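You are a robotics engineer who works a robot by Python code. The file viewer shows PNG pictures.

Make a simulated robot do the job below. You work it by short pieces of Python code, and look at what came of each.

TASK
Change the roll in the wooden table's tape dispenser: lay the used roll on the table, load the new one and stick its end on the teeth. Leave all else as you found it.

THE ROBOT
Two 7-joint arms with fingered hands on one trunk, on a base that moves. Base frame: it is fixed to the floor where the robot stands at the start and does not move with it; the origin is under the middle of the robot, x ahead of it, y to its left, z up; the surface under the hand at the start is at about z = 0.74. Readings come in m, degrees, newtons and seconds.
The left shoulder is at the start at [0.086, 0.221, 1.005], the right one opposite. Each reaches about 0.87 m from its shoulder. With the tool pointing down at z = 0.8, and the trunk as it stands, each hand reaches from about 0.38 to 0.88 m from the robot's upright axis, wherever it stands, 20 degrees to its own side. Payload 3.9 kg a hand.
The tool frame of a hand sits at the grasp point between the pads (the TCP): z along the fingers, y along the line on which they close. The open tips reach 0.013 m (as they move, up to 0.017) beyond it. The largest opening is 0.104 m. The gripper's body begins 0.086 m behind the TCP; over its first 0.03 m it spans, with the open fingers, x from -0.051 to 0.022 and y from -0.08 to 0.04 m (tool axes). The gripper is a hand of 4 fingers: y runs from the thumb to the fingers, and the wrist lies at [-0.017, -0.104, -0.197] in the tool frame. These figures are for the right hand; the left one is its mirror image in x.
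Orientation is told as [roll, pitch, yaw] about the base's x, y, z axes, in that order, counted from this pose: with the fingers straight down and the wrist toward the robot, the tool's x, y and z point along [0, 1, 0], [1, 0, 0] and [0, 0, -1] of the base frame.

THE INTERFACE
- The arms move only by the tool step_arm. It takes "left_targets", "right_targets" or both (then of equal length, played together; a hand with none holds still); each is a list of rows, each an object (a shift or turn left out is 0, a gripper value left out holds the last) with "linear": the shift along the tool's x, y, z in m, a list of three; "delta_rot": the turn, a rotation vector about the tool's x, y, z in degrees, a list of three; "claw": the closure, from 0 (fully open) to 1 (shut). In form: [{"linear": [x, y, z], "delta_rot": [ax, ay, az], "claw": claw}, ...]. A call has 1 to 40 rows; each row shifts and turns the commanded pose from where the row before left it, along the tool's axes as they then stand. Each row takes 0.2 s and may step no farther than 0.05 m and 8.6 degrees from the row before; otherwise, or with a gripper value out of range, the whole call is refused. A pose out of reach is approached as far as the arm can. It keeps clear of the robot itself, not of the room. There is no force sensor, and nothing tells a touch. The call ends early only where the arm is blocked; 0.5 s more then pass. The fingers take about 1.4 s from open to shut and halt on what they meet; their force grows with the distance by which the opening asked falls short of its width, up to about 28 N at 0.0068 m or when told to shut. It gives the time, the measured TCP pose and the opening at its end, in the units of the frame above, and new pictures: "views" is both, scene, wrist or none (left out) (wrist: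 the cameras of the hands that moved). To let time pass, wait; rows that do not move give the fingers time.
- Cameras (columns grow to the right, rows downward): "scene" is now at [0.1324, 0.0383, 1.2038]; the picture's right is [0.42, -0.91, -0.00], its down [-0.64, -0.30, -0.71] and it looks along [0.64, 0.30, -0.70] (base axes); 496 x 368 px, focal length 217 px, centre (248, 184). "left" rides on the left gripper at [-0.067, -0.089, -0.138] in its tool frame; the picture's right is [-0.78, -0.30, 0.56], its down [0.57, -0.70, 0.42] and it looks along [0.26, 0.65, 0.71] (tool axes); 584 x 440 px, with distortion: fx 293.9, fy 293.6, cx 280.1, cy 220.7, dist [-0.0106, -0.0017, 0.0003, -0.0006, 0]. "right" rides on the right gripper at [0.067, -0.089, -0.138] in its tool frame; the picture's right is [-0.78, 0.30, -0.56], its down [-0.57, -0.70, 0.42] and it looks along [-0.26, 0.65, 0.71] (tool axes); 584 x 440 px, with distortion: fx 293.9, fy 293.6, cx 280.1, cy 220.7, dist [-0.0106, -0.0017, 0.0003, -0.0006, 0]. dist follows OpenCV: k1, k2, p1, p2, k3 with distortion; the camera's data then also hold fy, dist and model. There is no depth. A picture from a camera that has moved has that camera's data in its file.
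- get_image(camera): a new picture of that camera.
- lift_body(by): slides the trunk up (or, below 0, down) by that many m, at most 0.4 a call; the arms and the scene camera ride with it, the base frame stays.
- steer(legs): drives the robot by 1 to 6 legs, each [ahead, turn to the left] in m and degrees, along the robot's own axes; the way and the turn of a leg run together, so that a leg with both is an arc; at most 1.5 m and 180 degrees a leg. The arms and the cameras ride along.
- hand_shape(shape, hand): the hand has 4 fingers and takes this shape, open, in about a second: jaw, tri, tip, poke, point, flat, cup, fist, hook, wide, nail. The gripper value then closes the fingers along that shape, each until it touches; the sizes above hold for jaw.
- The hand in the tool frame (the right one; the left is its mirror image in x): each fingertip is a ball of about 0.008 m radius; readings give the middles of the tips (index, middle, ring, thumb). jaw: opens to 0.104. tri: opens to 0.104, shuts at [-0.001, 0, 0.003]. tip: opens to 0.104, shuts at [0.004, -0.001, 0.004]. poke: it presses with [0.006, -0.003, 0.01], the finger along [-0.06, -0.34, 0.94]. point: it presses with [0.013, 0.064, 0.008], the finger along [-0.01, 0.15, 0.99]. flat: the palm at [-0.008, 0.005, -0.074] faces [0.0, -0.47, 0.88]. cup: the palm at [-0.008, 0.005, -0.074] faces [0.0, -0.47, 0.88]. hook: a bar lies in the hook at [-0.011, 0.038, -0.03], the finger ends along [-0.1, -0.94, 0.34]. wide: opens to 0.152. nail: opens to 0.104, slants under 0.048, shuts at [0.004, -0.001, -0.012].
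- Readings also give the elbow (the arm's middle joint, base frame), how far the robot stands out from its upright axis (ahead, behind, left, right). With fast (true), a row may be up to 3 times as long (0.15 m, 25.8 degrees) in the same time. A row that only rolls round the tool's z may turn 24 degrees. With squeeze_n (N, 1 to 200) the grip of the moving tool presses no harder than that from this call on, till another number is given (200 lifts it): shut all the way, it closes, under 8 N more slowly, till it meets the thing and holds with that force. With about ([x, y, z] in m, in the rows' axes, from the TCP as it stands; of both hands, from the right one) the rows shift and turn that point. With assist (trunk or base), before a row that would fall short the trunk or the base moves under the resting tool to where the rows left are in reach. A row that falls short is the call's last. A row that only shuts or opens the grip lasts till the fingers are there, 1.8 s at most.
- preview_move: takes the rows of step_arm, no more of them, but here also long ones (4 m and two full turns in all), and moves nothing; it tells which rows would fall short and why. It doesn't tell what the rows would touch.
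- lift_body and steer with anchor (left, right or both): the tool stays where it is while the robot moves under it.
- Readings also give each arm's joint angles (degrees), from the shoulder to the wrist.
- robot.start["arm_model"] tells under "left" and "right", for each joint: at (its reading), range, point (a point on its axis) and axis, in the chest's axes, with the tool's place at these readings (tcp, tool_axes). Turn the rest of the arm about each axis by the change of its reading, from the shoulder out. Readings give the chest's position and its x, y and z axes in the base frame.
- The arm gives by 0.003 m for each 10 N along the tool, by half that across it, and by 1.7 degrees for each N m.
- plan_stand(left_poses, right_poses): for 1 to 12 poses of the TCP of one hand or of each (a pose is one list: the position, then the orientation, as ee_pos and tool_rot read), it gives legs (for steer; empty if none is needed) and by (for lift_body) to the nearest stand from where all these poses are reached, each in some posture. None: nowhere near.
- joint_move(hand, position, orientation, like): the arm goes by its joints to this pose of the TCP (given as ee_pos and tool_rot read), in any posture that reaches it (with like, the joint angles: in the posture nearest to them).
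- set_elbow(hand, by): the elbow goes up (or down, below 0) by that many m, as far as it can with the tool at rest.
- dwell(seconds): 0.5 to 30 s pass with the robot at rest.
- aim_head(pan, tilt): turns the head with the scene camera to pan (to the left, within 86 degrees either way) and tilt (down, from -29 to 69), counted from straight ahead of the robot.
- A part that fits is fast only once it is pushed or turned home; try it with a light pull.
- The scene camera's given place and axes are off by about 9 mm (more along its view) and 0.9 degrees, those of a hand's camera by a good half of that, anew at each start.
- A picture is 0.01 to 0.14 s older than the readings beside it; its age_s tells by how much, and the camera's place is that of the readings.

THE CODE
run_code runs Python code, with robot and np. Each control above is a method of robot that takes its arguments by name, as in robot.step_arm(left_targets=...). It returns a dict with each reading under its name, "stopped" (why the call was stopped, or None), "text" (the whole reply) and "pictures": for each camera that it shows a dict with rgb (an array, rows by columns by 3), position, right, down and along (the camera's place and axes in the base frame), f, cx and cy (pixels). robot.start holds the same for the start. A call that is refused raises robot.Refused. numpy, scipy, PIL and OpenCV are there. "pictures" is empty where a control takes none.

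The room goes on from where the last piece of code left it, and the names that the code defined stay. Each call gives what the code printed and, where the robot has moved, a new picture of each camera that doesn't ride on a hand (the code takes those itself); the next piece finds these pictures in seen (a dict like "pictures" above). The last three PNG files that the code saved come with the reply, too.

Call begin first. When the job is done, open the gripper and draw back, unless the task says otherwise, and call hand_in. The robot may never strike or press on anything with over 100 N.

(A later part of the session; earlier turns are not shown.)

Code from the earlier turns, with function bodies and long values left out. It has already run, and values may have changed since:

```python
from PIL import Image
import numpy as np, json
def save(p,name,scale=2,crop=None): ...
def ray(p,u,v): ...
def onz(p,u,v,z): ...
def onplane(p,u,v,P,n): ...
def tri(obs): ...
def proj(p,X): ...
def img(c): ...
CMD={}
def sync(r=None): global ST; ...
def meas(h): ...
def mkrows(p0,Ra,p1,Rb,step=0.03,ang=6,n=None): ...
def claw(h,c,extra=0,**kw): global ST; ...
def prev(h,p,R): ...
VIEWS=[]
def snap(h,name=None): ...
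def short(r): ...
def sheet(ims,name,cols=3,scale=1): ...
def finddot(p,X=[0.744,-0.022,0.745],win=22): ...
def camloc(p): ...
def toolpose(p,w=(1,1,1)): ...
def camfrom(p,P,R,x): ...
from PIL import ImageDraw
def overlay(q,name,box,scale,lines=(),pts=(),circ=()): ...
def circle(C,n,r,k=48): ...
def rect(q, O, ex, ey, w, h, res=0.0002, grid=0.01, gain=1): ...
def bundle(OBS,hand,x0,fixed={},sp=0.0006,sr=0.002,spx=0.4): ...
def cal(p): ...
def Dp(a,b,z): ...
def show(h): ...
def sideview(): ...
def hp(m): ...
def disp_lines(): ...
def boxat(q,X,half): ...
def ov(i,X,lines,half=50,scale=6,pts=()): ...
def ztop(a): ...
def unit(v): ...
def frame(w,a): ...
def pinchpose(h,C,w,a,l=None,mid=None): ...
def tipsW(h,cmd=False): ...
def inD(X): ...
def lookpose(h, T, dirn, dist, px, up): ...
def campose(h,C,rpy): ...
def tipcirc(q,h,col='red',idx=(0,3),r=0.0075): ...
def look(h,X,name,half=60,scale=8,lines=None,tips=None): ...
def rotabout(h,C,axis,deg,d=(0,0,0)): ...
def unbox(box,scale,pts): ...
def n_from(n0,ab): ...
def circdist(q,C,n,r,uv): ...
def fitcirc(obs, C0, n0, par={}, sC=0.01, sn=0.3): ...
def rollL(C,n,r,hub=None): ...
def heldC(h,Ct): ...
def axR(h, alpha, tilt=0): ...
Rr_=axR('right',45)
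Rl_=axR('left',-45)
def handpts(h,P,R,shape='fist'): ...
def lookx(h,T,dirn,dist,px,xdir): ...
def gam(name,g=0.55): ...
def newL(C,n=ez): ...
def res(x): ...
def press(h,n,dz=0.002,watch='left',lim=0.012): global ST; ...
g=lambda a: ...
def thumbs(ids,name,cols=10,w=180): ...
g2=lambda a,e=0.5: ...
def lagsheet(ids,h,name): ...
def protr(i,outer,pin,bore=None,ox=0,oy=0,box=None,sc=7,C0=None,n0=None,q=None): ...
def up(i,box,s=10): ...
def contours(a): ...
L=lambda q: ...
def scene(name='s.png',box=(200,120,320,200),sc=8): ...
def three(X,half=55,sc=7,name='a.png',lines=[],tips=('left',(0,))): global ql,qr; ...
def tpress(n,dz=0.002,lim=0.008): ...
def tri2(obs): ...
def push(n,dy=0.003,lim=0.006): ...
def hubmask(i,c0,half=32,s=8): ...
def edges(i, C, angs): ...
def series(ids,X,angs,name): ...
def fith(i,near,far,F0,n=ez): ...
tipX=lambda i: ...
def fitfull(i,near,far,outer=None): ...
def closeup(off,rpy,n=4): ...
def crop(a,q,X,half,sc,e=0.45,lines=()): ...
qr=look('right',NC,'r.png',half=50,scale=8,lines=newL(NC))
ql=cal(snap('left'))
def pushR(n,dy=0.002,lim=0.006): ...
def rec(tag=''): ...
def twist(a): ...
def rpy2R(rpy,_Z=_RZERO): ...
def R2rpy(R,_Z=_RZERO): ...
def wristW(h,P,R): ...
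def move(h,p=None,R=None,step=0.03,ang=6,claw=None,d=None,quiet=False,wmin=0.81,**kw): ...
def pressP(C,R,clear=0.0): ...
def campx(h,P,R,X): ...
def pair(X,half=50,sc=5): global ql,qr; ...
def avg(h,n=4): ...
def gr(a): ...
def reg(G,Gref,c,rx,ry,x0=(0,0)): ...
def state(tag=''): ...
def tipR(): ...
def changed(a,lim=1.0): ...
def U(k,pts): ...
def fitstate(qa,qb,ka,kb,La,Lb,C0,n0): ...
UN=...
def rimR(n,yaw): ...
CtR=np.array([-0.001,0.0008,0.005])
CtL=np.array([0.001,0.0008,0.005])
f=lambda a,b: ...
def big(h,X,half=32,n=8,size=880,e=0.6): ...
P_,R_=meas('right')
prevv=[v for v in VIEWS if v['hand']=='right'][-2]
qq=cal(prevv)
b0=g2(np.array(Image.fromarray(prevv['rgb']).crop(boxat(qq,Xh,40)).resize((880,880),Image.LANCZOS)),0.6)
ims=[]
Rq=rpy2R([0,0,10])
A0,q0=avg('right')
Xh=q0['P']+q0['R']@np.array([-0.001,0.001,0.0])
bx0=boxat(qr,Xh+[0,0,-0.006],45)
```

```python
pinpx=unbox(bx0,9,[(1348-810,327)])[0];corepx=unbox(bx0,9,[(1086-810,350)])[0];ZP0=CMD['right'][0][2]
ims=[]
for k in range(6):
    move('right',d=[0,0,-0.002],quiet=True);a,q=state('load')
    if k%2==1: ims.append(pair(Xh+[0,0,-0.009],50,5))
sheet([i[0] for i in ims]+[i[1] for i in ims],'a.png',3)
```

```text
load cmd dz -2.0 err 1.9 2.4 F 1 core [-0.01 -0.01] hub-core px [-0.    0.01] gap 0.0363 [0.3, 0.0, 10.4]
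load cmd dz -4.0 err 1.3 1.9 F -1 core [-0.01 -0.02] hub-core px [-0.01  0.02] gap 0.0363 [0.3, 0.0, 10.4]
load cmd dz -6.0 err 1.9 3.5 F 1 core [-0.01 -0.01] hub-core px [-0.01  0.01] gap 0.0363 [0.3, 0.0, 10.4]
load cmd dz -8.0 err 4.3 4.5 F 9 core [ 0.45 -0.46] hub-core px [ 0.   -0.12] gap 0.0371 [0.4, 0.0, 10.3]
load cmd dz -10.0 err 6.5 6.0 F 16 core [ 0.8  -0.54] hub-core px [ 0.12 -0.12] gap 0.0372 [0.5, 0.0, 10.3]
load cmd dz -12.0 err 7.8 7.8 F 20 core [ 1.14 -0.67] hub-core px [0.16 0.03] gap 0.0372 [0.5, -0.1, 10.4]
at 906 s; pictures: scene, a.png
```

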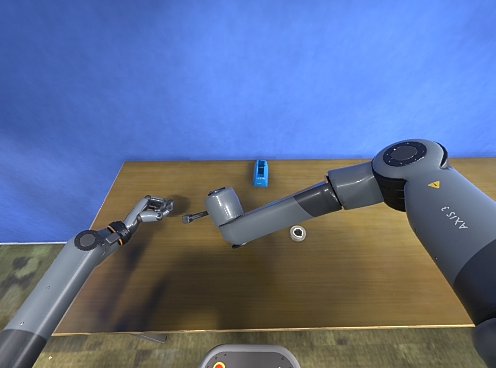

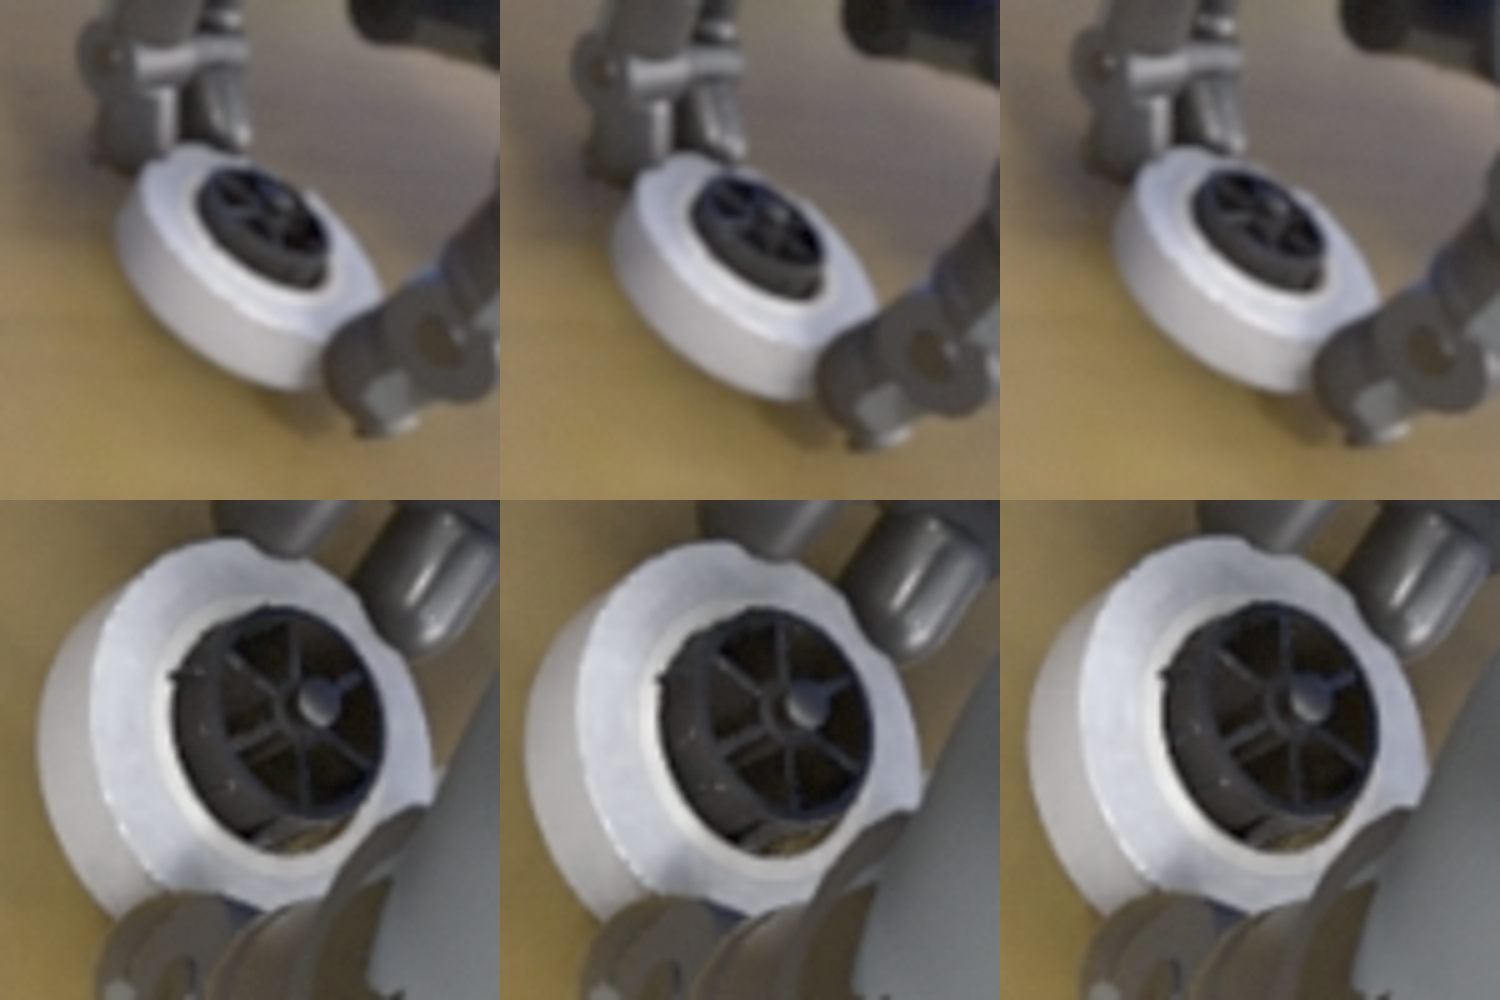

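```python
move('right',d=[0,0,0.0065],step=0.003,quiet=True);state('unload')
ims=[];ids=[]
for i,v in enumerate(VIEWS[:372]):
    if v['hand']!='right': continue
    c=v['rgb'][235:345,225:335].astype(float)
    white=((c.min(2)>140)&(c.max(2)-c.min(2)<45)).mean();dark=(c.max(2)<45).mean()
    if white>0.12 and dark>0.03: ids.append(i)
print(len(ids),ids)
sel=ids[::max(1,len(ids)//20)][:20]
for i in sel:
    im=Image.fromarray(g2(VIEWS[i]['rgb'],0.7)).crop((225,235,335,345)).resize((385,385),Image.BICUBIC);ImageDraw.Draw(im).text((3,3),str(i),fill='red',font_size=22);ims.append(np.array(im))
sheet(ims,'a.png',5)
```

```text
unload cmd dz -5.5 err 1.3 2.6 F -1 core [ 0.51 -0.32] hub-core px [0.14 0.07] gap 0.0371 [0.4, 0.1, 10.3]
66 [76, 186, 189, 191, 193, 195, 196, 199, 205, 209, 211, 213, 217, 218, 239, 246, 248, 250, 251, 252, 255, 257, 258, 259, 260, 261, 263, 264, 265, 266, 267, 268, 269, 270, 273, 274, 291, 292, 295, 297, 298, 299, 300, 301, 302, 303, 304, 305, 306, 307, 308, 309, 311, 313, 314, 315, 316, 317, 318, 319, 320, 321, 322, 323, 324, 326]
at 907 s; pictures: scene, a.png
```

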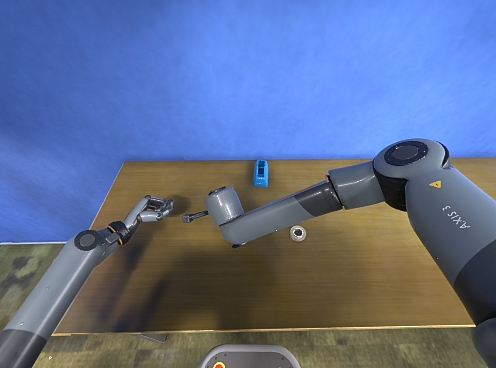

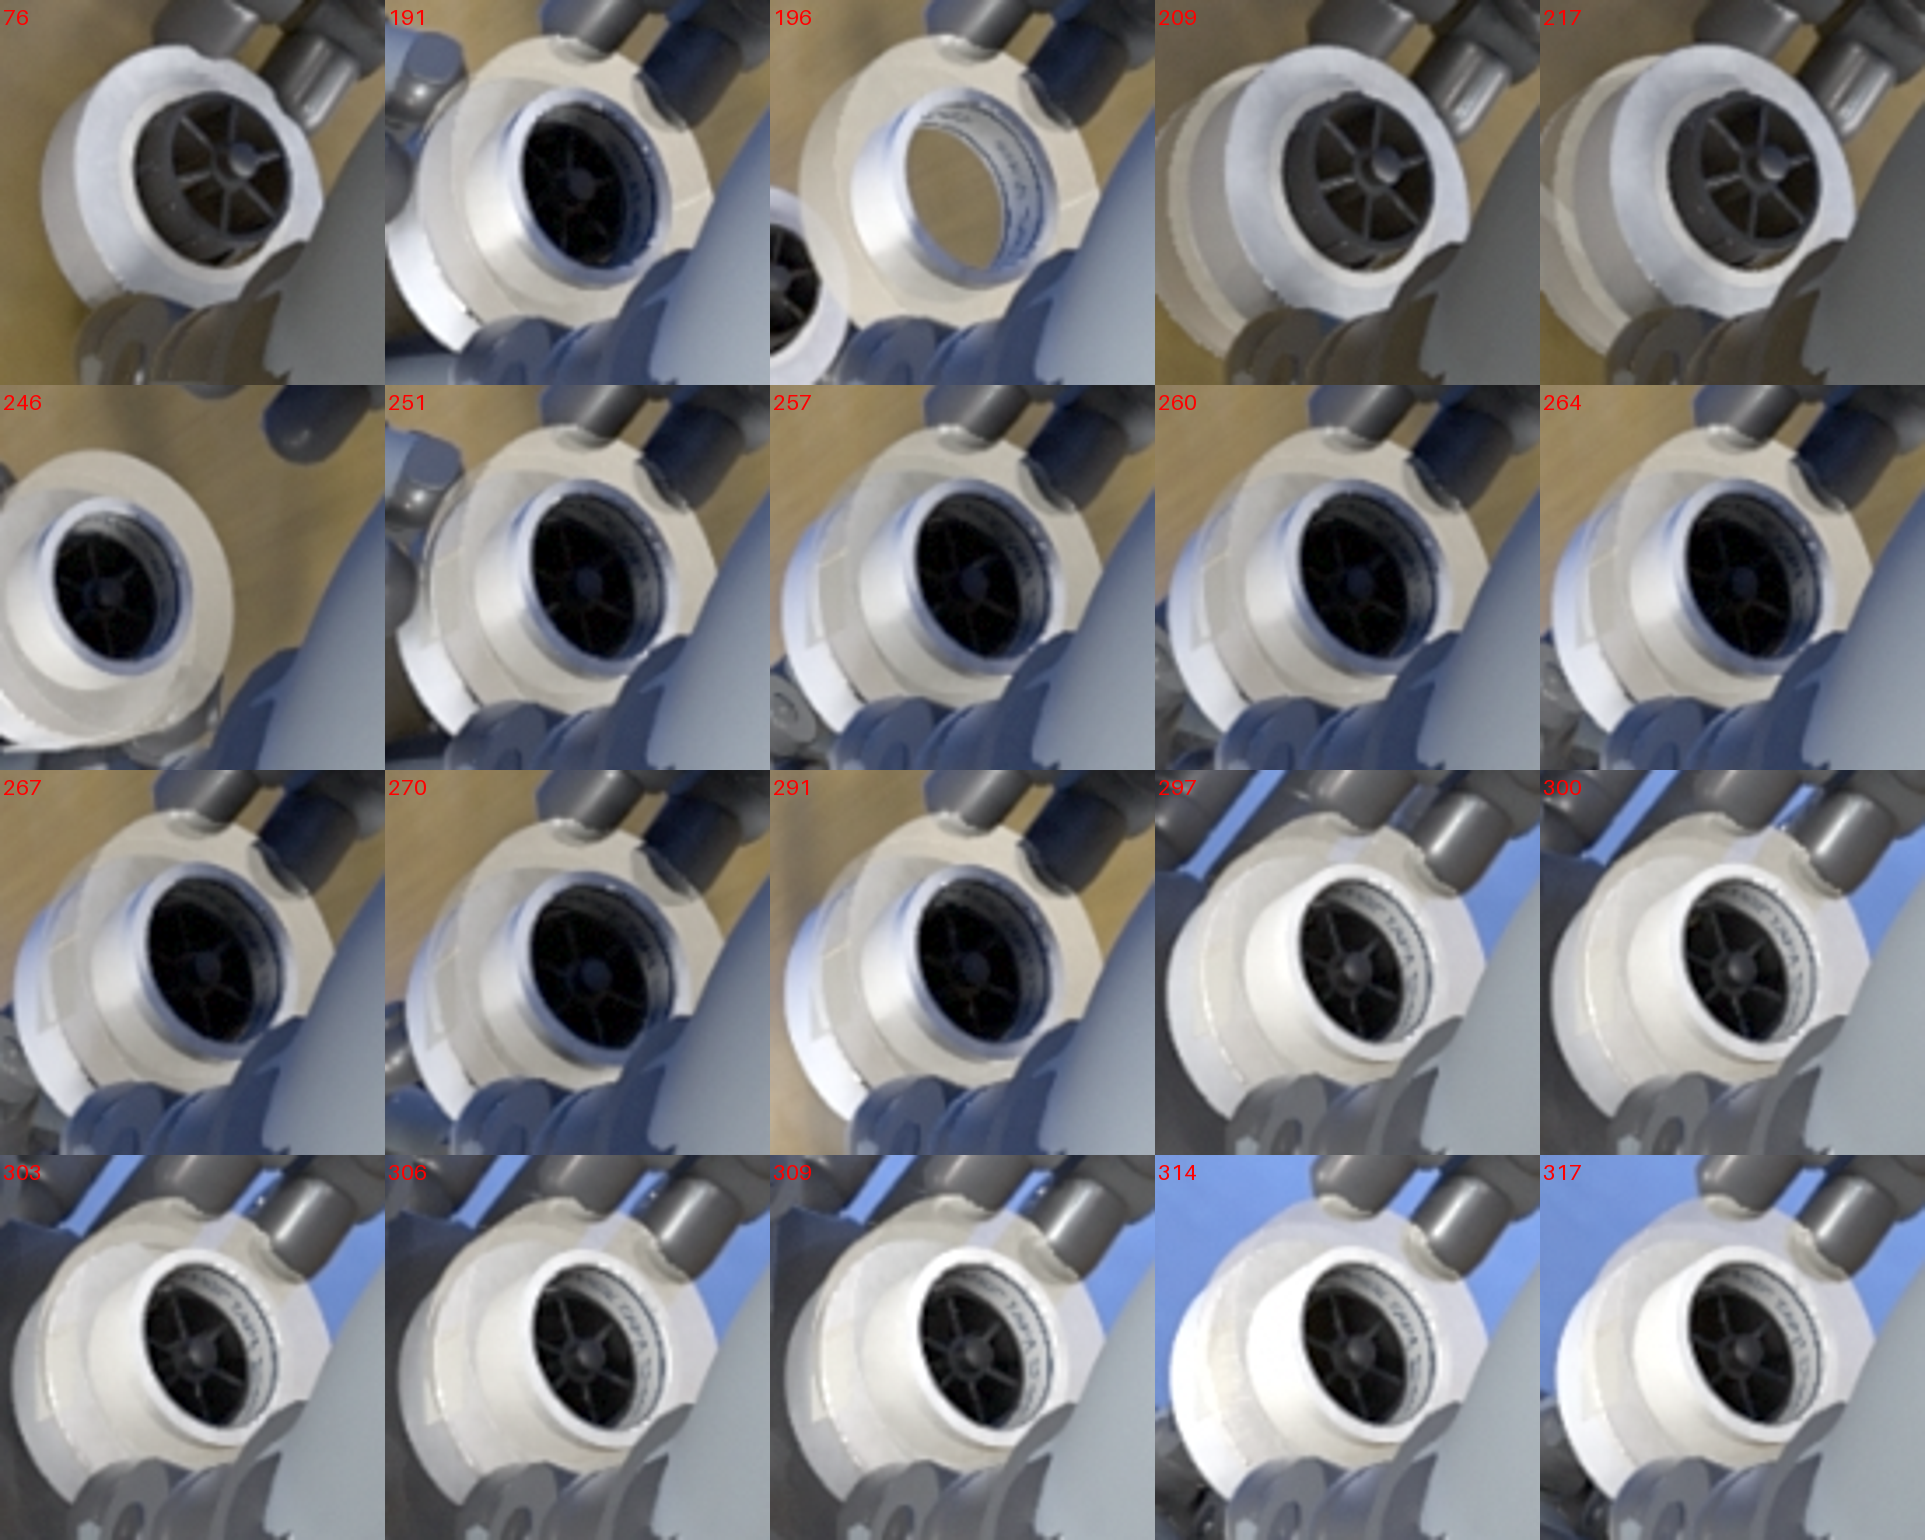

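```python
move('left',d=[-0.01,0.03,0.05],quiet=True)
move('right',d=[0,0,0.03],step=0.01,quiet=True)
move('right',[0.68,0.04,0.87],rpy2R([20,10,5]))
HC=np.array([0.70,0.0,0.94])
prev('right',HC-Rr_@CtR,Rr_)
prev('left',HC-Rl_@CtL+[0,0.12,0],Rl_)
```

```text
right pos [0.6796 0.0391 0.873 ] rpy [20.3  9.9  5.4] gap 0.0371 err mm [-0.4 -0.9  3. ] deg 0.47 q [82.5, 50.2, -94.3, 112.7, 53.4, -47.1, 99.5] elbow [0.4758, -0.3555, 1.1675] chest z 1.1466 
every row is in reach
right fingertips at the last pose, as now bent (base frame): [[0.726, -0.001, 0.932], [0.711, -0.001, 0.917], [0.677, -0.069, 0.925], [0.681, -0.003, 0.963]]
every row is in reach
left fingertips at the last pose, as now bent (base frame): [[0.691, 0.179, 0.94], [0.703, 0.18, 0.925], [0.714, 0.185, 0.91], [0.698, 0.143, 0.965]]
at 911 s; pictures: scene
```

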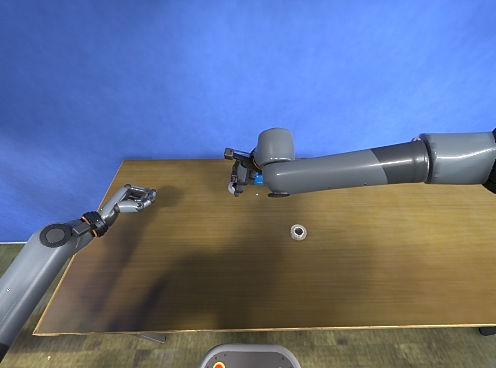

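```python
move('right',HC-Rr_@CtR,Rr_)
move('left',[0.68,0.20,0.93],[-70,-25,5],quiet=True)
ST=robot.hand_shape(shape='tri',hand='left')
claw('left',0.42,squeeze_n=8)
move('left',HC-Rl_@CtL+[0,0.06,0],Rl_)
UC=heldC('right',CtR)
sheet([big('left',UC,40),big('right',UC,45)],'a.png',2)
scene('s.png',(200,100,300,180),10)
```

```text
right pos [ 0.7004 -0.0047  0.9429] rpy [90.2 45.1  0.7] gap 0.0344 err mm [0.3 0.3 1.6] deg 0.58 q [54.9, 67.8, -74.6, 117.6, 70.3, -8.6, 131.3] elbow [0.3896, -0.448, 1.1098] chest z 1.1461 
left gap 0.0599 tips [[-0.0101, 0.0393, 0.0039], [0.012, 0.0374, 0.0044], [0.0301, -0.0065, -0.054], [-0.0004, -0.0369, 0.0031]] None
left pos [0.7016 0.0631 0.9367] rpy [-89.9 -44.6  -0.1] gap 0.0609 err mm [ 2.9 -1.9 -3.4] deg 0.41 q [10.7, 11.2, 3.4, 89.8, 123.5, -60.1, -40.1] elbow [0.287, 0.2759, 0.8723] chest z 1.1468
at 920 s; pictures: scene, a.png, s.png
```

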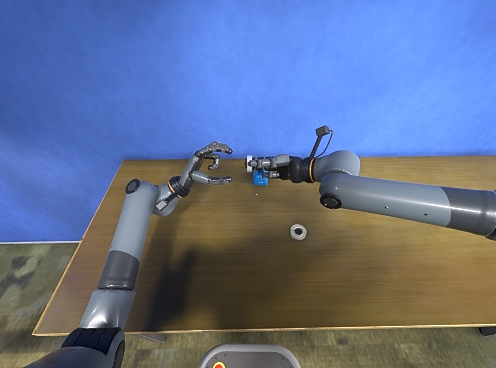

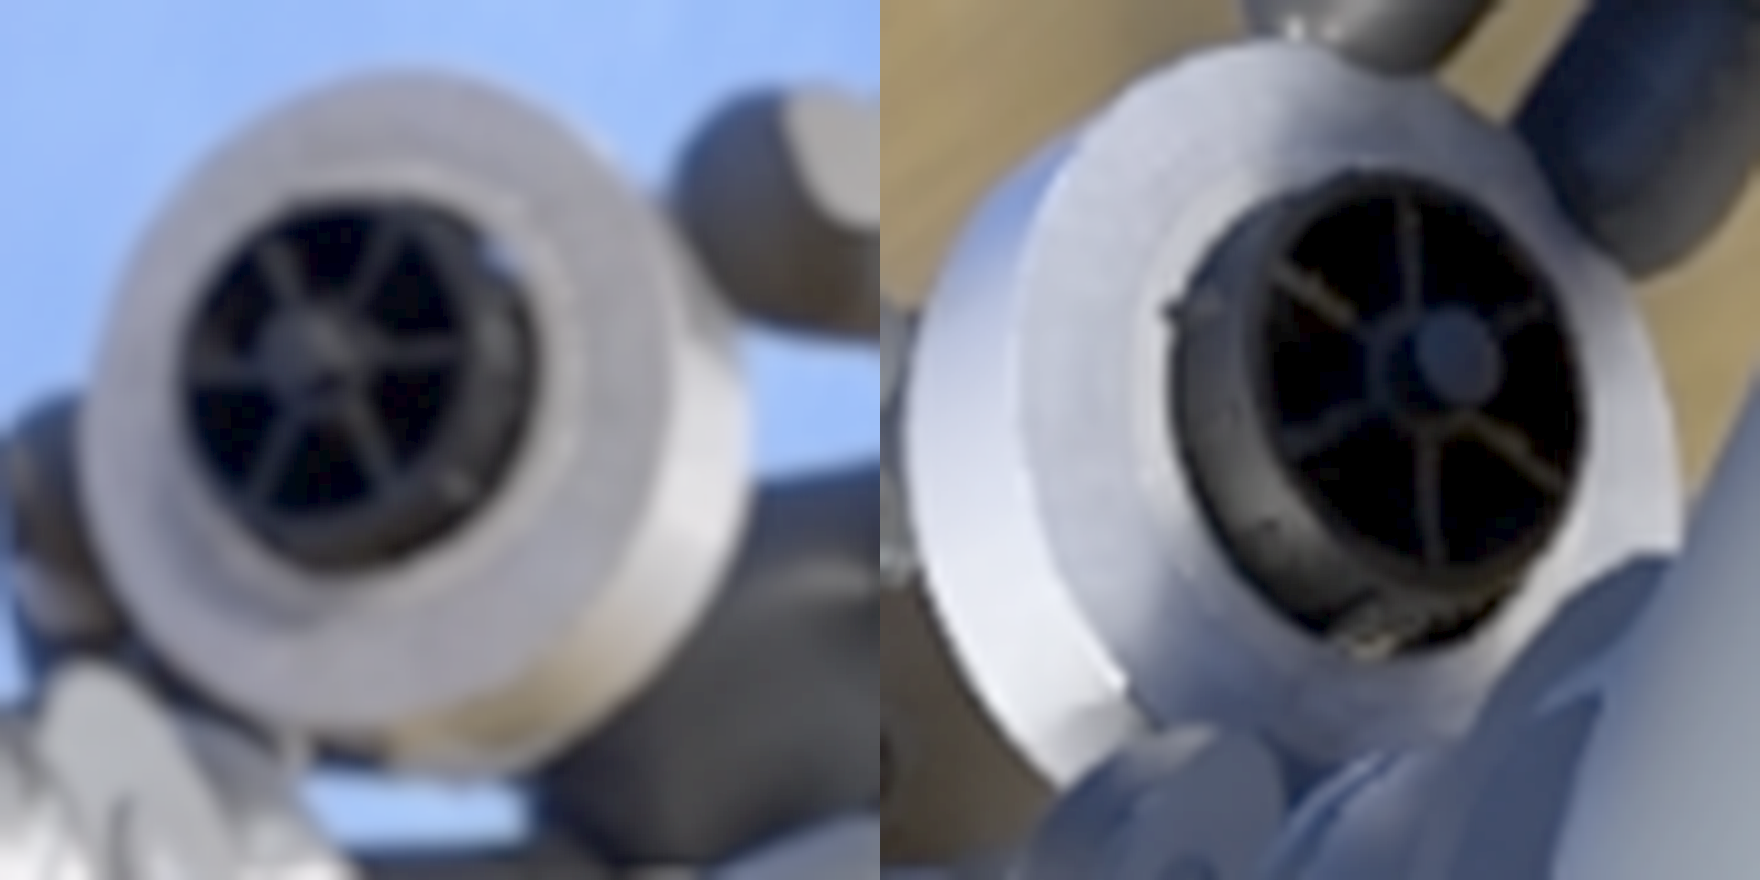

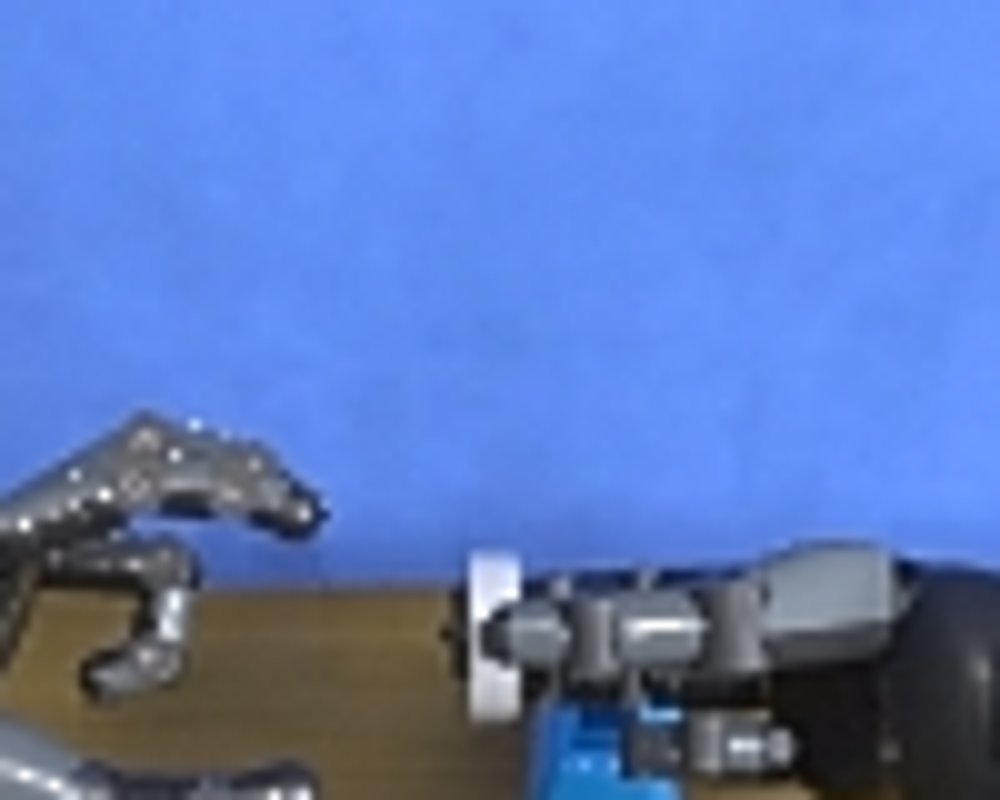

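```python
qL=cal([v for v in VIEWS if v['hand']=='left'][-1]);bl=boxat(qL,UC,40)
pl=unbox(bl,11,[(400,66),(560,120),(660,270),(675,380),(620,560),(480,690),(340,728),(170,680),(82,480),(100,330),(180,170),(290,88)])
pl2=unbox(bl,11,[(750,420),(715,580),(620,710),(500,772)])
C_,n_,_=fitcirc([(qL,pl,0.006,0.0225),(qL,pl2,-0.006,0.0225)],UC,[0,1.,0],sC=0.003,sn=0.05)
ct=qL['R'].T@(C_-qL['P']);print(UC,ct,qL['R'].T@n_)
dt=ct-CtL
move('left',d=Rl_@np.array([dt[0],dt[1],dt[2]-0.02]),step=0.015)
UC=heldC('right',CtR)
three(UC,60,7,'a.png',lines=rollL(UC,np.array([0,1.,0]),0.0225),tips=('left',(0,1,3)))
```

```text
C [0.7013 0.0056 0.9422] n [0.047  0.9988 0.0111] {} rms px 0.43 sd mm [0.8 1.4 0.3] deg [1.1 1.4]
[0.7004 0.0002 0.9414] [-0.0029  0.0043  0.0567] [ 0.0258  0.0399 -0.9989]
left pos [0.7017 0.0318 0.9426] rpy [-89.5 -44.5  -0.1] gap 0.0609 err mm [ 3.3 -1.5 -2.8] deg 0.66 q [11.5, 12.6, -2.1, 90.5, 125.9, -54.7, -42.2] elbow [0.2906, 0.2817, 0.8779] chest z 1.1474
at 921 s; pictures: scene, a.png
```

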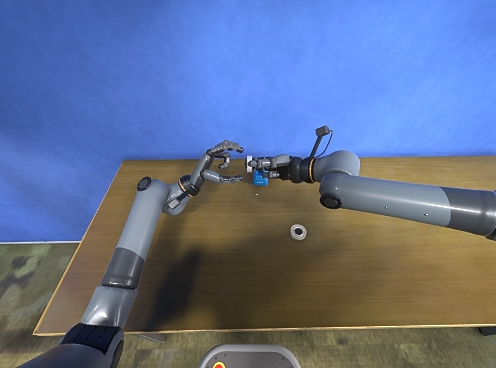

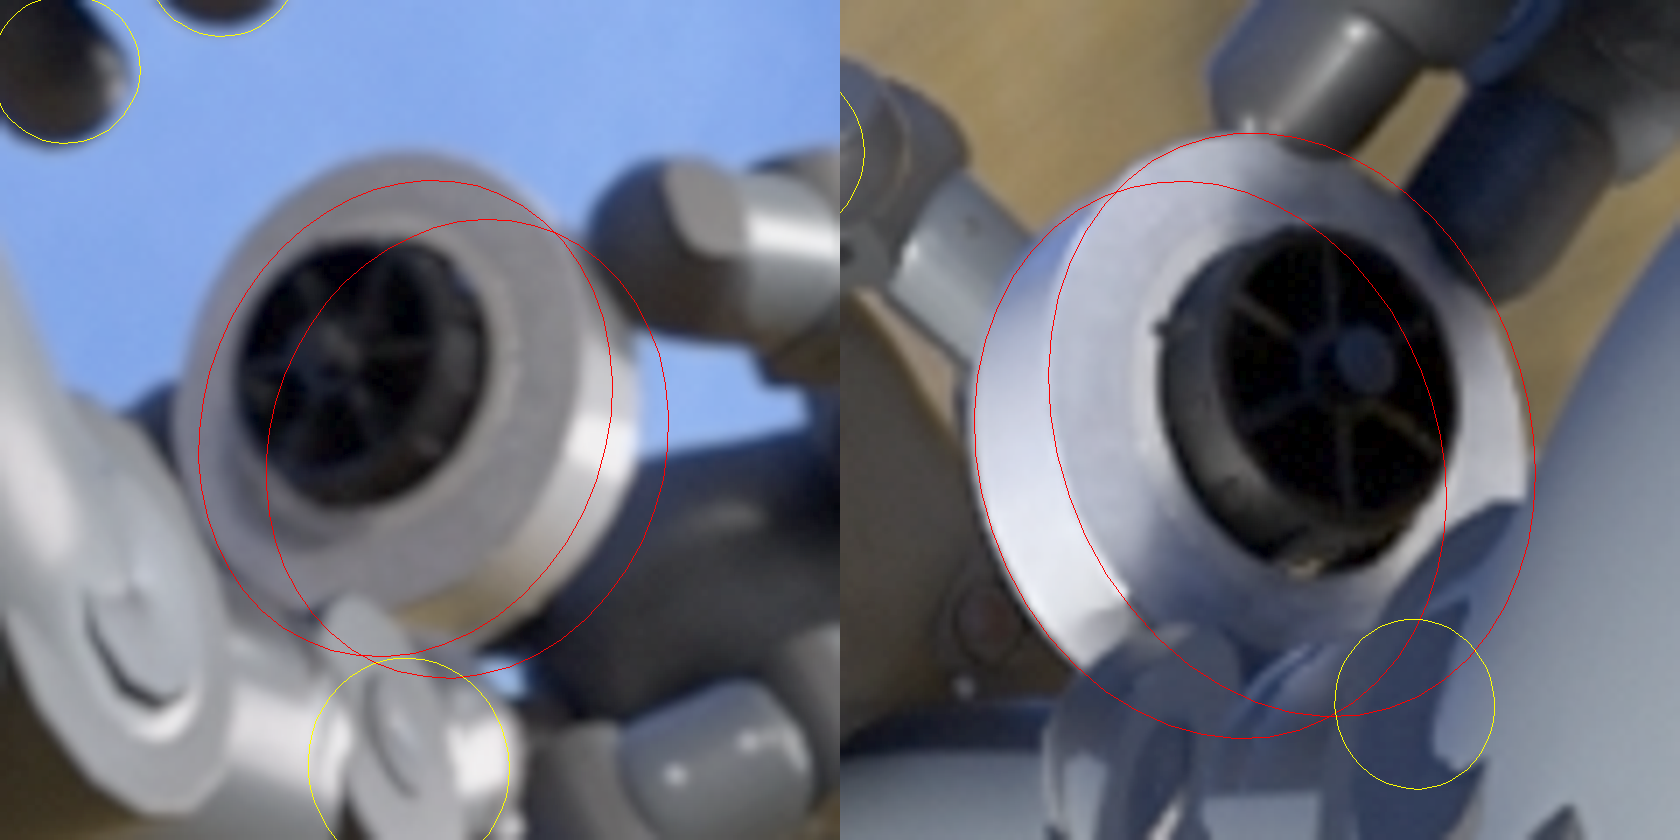

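```python
bl=boxat(ql,UC,60)
pl=unbox(bl,7,[(395,150),(520,200),(580,330),(560,460),(480,570),(250,585),(185,480),(178,390),(215,270),(300,180)])
pl2=unbox(bl,7,[(638,400),(605,520),(530,610),(480,640)])
C_,n_,_=fitcirc([(ql,pl,0.006,0.0225),(ql,pl2,-0.006,0.0225)],C_,[0,1.,0],sC=0.003,sn=0.05)
ct=ql['R'].T@(C_-ql['P']);print(ct,ql['R'].T@n_)
dt=ct-CtL
move('left',d=Rl_@np.array([dt[0],dt[1],0.004]),step=0.005,quiet=True)
move('left',d=Rl_@np.array([0,0,dt[2]-0.004]),step=0.005)
claw('left',0.52,extra=1)
three(UC,70,6,'a.png',tips=None)
scene('s.png',(200,120,300,200),10)
```

```text
C [0.7029 0.0028 0.9435] n [ 0.0109  0.9994 -0.0333] {} rms px 0.33 sd mm [0.7 1.  0.2] deg [0.9 1.1]
[0.0004 0.0025 0.0288] [ 0.037  -0.0174 -0.9992]
left pos [0.7019 0.0063 0.9442] rpy [-89.6 -44.6  -0.2] gap 0.0609 err mm [ 2.7 -3.2 -2.8] deg 0.5 q [12.7, 13.3, -6.2, 90.4, 128.0, -50.8, -44.4] elbow [0.2968, 0.2822, 0.8775] chest z 1.1476 
left gap 0.0499 tips [[-0.01, 0.0313, 0.004], [0.0111, 0.0323, 0.004], [0.0301, -0.0065, -0.054], [0.0003, -0.0338, 0.0029]] None
at 924 s; pictures: scene, a.png, s.png
```

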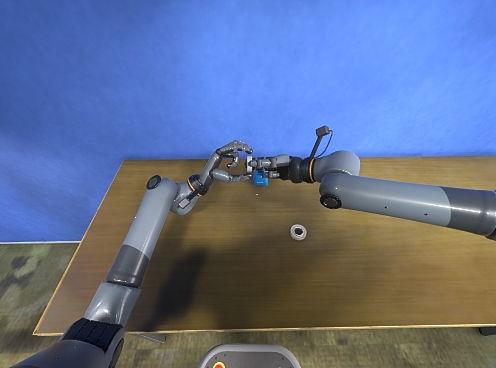

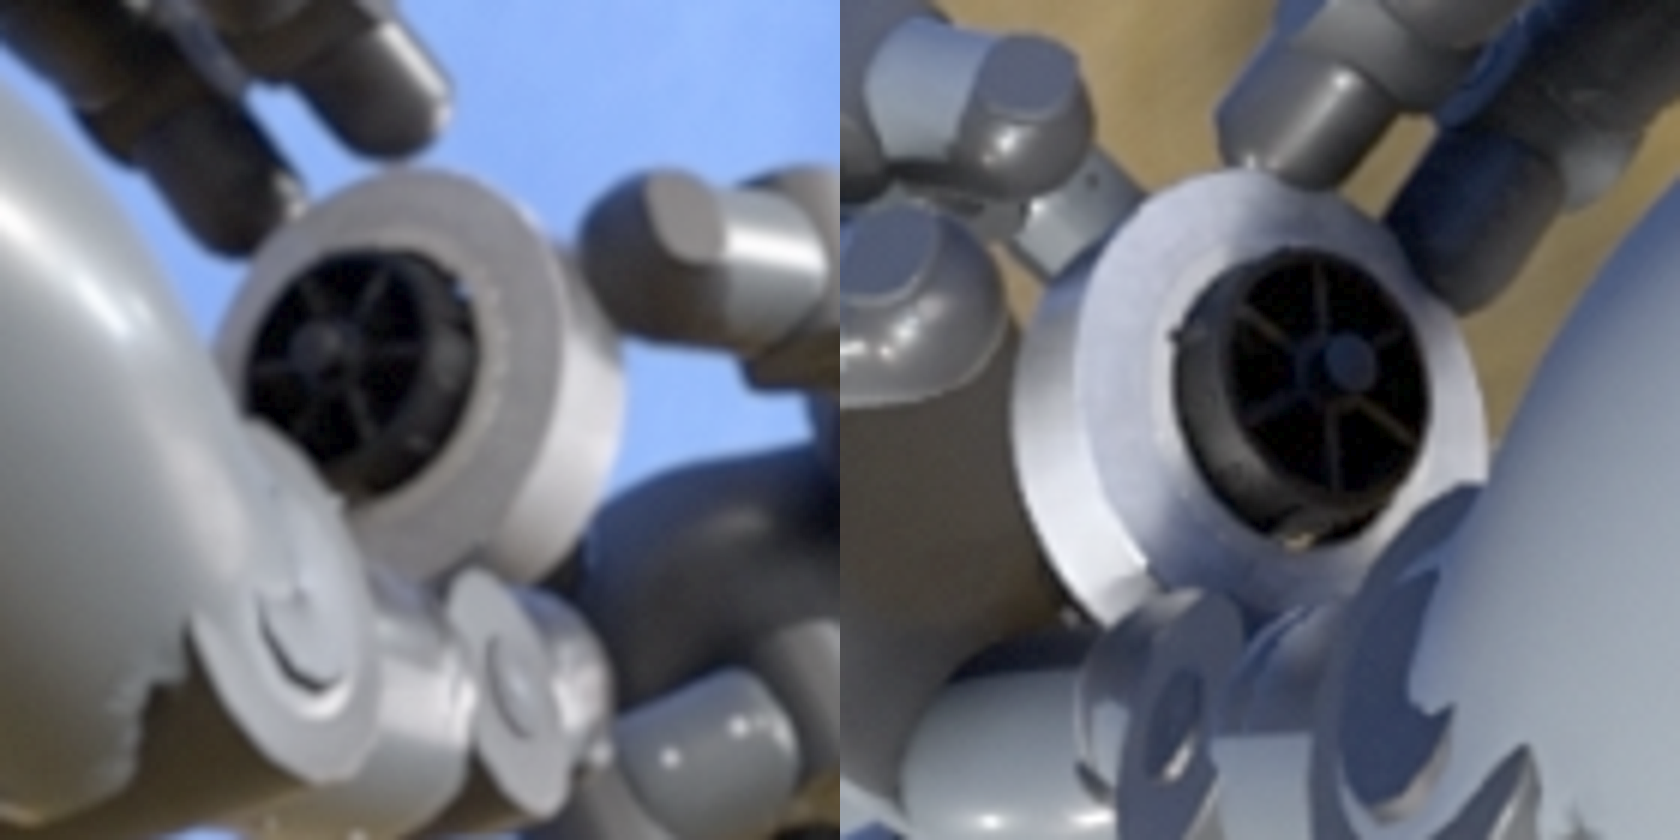

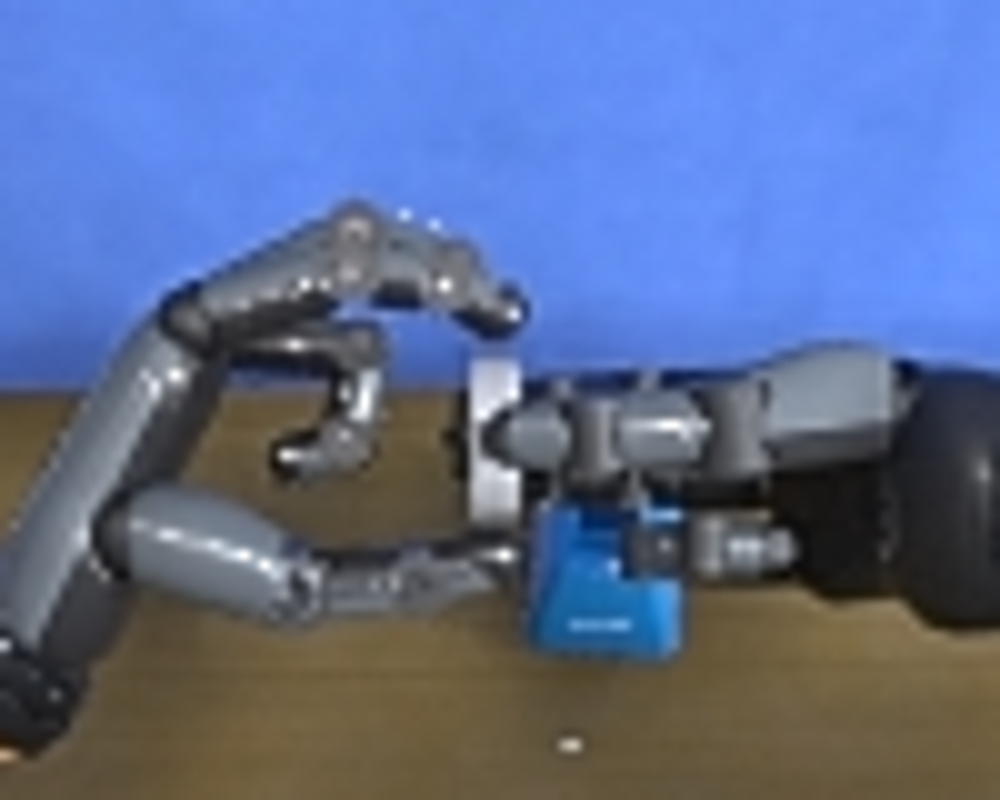

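```python
claw('left',1.0,extra=3,squeeze_n=8)
if 0.033<ST['left_finger_gap']<0.046:
    claw('right',0.45,extra=2)
    move('right',d=[0,-0.02,0],step=0.005,quiet=True)
    move('right',d=[0,-0.04,0],step=0.015)
UC=heldC('left',CtL)
three(UC,60,7,'a.png',tips=None);print(ST['left_finger_gap'])
```

```text
left gap 0.037 tips [[-0.009, 0.0253, 0.0043], [0.0112, 0.0254, 0.0039], [0.0298, -0.0073, -0.0604], [-0.0004, -0.0297, 0.0035]] None
right gap 0.0577 tips [[0.0103, 0.0356, 0.0042], [-0.0116, 0.0359, 0.0036], [-0.0296, -0.0075, -0.0541], [0.0002, -0.0378, 0.0033]] None
right pos [ 0.7017 -0.0664  0.9445] rpy [90.3 45.   0.7] gap 0.0577 err mm [ 1.6 -1.4  3.2] deg 0.53 q [49.2, 74.7, -63.2, 116.5, 113.0, -15.5, 90.4] elbow [0.3576, -0.4726, 1.1221] chest z 1.1473 
0.037
at 930 s; pictures: scene, a.png
```

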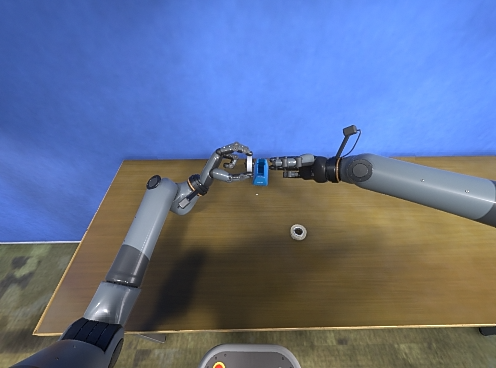

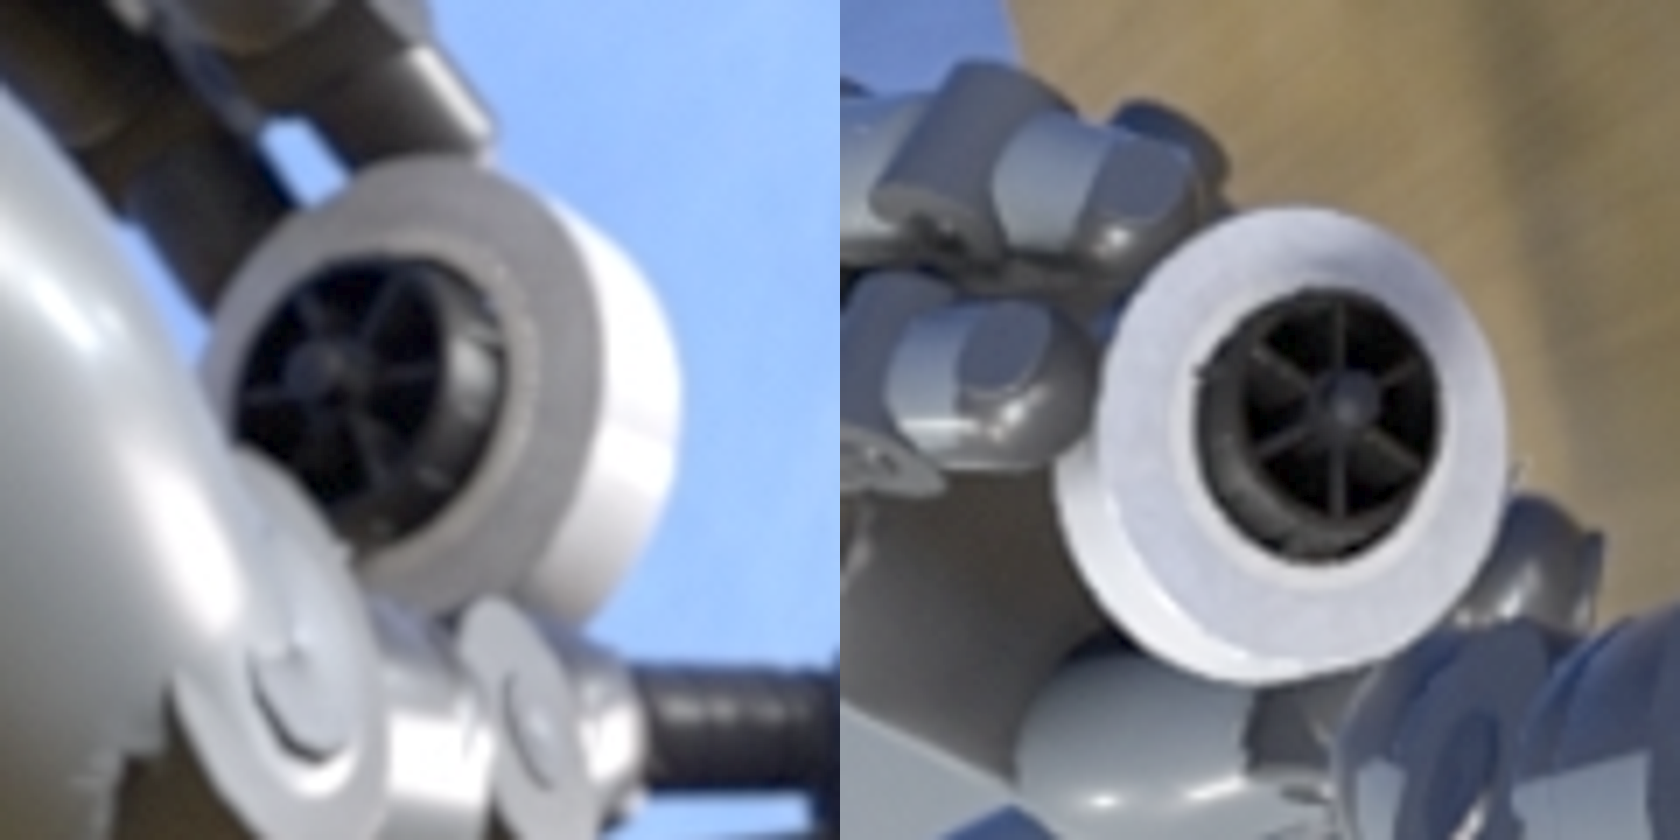

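```python
for i in (340,344):
    q=cal(VIEWS[i]);print(i,VIEWS[i]['cmd'][0],R2rpy(VIEWS[i]['cmd'][1]),'cam',q['position'])
for i in range(330,360):
    if VIEWS[i]['hand']=='left': print(i,VIEWS[i]['cmd'][0],R2rpy(VIEWS[i]['cmd'][1]))
print(UC)
q=qr;print('nub',)
br=boxat(qr,UC,60);uv=unbox(br,7,[(1198-840,372),(1305-840,440)])
def onplane(q,uv,X,n):
    o,d=ray(q,*uv);return o+d*((X-o)@n)/(d@n)
nb=onplane(qr,uv[0],UC+[0,-0.006,0],np.array([0,1.,0]))-onplane(qr,uv[1],UC+[0,-0.006,0],np.array([0,1.,0]));print(nb,np.degrees(np.arctan2(nb[2],nb[0])))
```

```text
340 [ 0.704  -0.0328  0.8632] [ 0.  0. 10.] cam [0.6179 0.0166 0.9927]
344 [0.6933 0.0162 0.8371] [30.  0. 10.] cam [ 0.6196 -0.0073  0.9808]
330 [0.69  0.015 0.8  ] [0. 0. 0.]
332 [0.69  0.015 0.8  ] [0. 0. 0.]
334 [0.7012 0.0226 0.7916] [ 22.2924   1.7952 -90.    ]
336 [0.7109 0.0232 0.7629] [ 22.2924   1.7952 -90.    ]
338 [0.7114 0.0233 0.8015] [ 22.2924   1.7952 -90.    ]
349 [0.6402 0.0355 0.9516] [-90. -10.   0.]
350 [0.6402 0.0355 0.9516] [-90. -10.   0.]
352 [0.7002 0.0155 0.9416] [-90. -10.   0.]
354 [0.7002 0.0155 0.9416] [-90. -10.   0.]
355 [0.7002 0.0155 0.9416] [-90. -10.   0.]
356 [0.7002 0.0155 0.9416] [-90. -10.   0.]
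357 [0.7002 0.0155 0.9416] [-90. -10.   0.]
358 [0.7002 0.0155 0.9416] [-90. -10.   0.]
359 [0.7002 0.0155 0.9416] [-90. -10.   0.]
[0.703  0.0011 0.9441]
nub
[0.0093 0.     0.0089] 43.673572744453836
at 930 s; pictures: none, as the robot has not moved
```

```python
P1,R1=campose('right',UC+np.array([-0.026,-0.06,0.045]),[0,0,10]);print(P1)
move('right',d=[0.02,-0.07,-0.01],quiet=True)
move('right',P1+[0,-0.03,0],R1)
move('right',P1,R1,step=0.015,quiet=True)
a1,q1=closeup([-0.027,-0.020,0.038],[0,0,10]);show('right')
Image.fromarray(g2(a1,0.6)).resize((1168,880),Image.LANCZOS).save('a.png')
```

```text
[ 0.7632 -0.1075  0.8598]
right pos [ 0.7655 -0.1364  0.8613] rpy [ 0.2  0.  10.3] gap 0.0581 err mm [2.3 1.1 1.5] deg 0.36 q [64.6, 61.5, -78.2, 106.6, 45.3, -53.1, 64.9] elbow [0.423, -0.4191, 1.1225] chest z 1.1456 
right pos [ 0.7647 -0.0682  0.8562] rpy [ 0.3  0.1 10.3] gap 0.0581 err mm [ 2.5 -0.7  3.4] deg 0.44 q [67.1, 51.3, -79.4, 103.1, 42.4, -58.3, 70.3] elbow [0.4541, -0.3784, 1.1083] chest z 1.1455
at 938 s; pictures: scene, a.png
```

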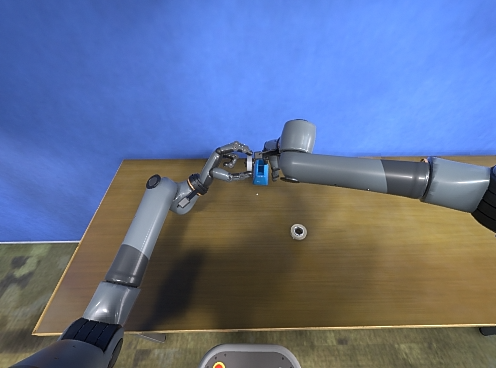

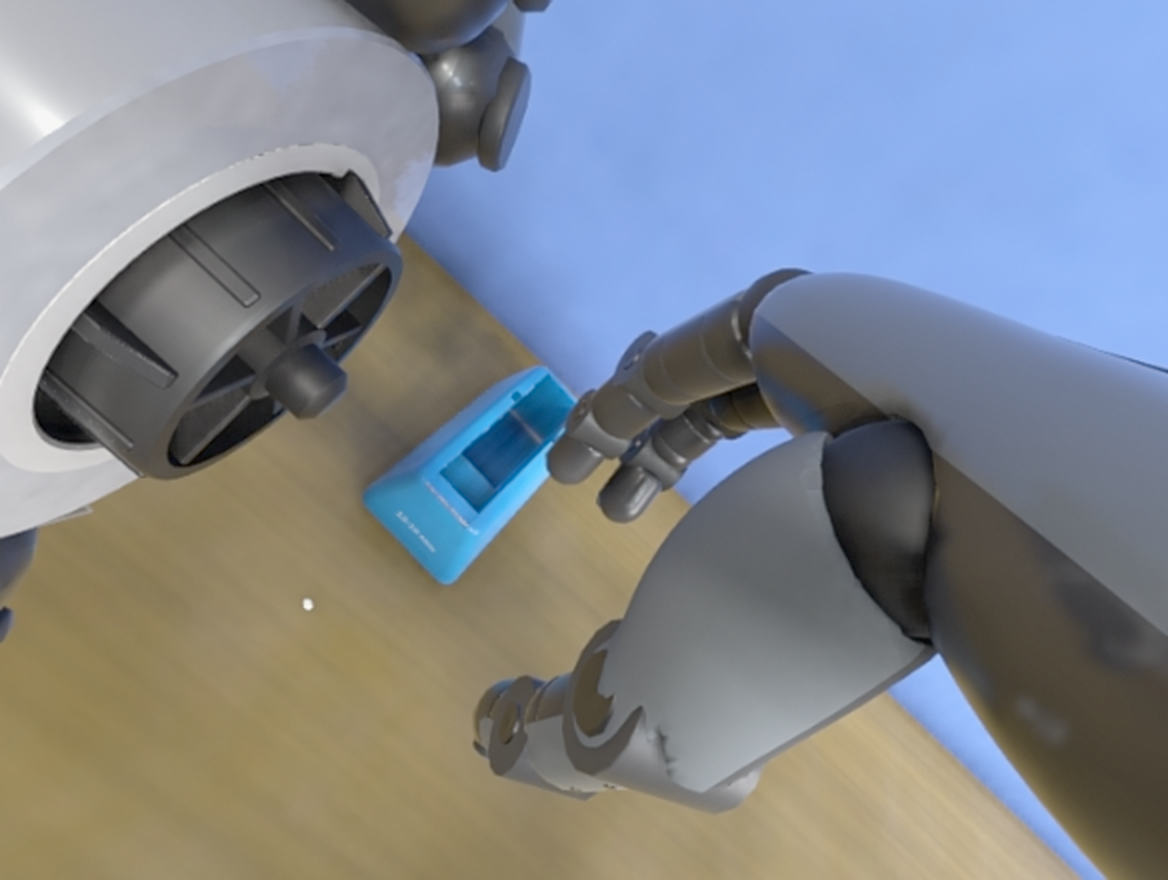

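```python
f=lambda a,b,s=880:g2(np.array(Image.fromarray(a.clip(0,255).astype(np.uint8)).crop(b).resize((s,s),Image.LANCZOS)),0.5)
sheet([f(a1,(0,50,210,260)),f(a1,(135,65,215,145))],'a.png',2)
a2,q2=closeup([-0.022,-0.036,0.026],[25,0,10]);show('right')
Image.fromarray(g2(a2,0.5)).crop((0,0,330,330)).resize((1320,1320),Image.LANCZOS).save('b.png')
```

```text
right pos [ 0.7576 -0.023   0.8292] rpy [25.4 -0.1 10.3] gap 0.0581 err mm [0.9 0.8 2.8] deg 0.51 q [56.7, 50.7, -73.9, 99.4, 46.3, -36.4, 73.5] elbow [0.4318, -0.388, 1.0652] chest z 1.1471
at 939 s; pictures: scene, a.png, b.png
```

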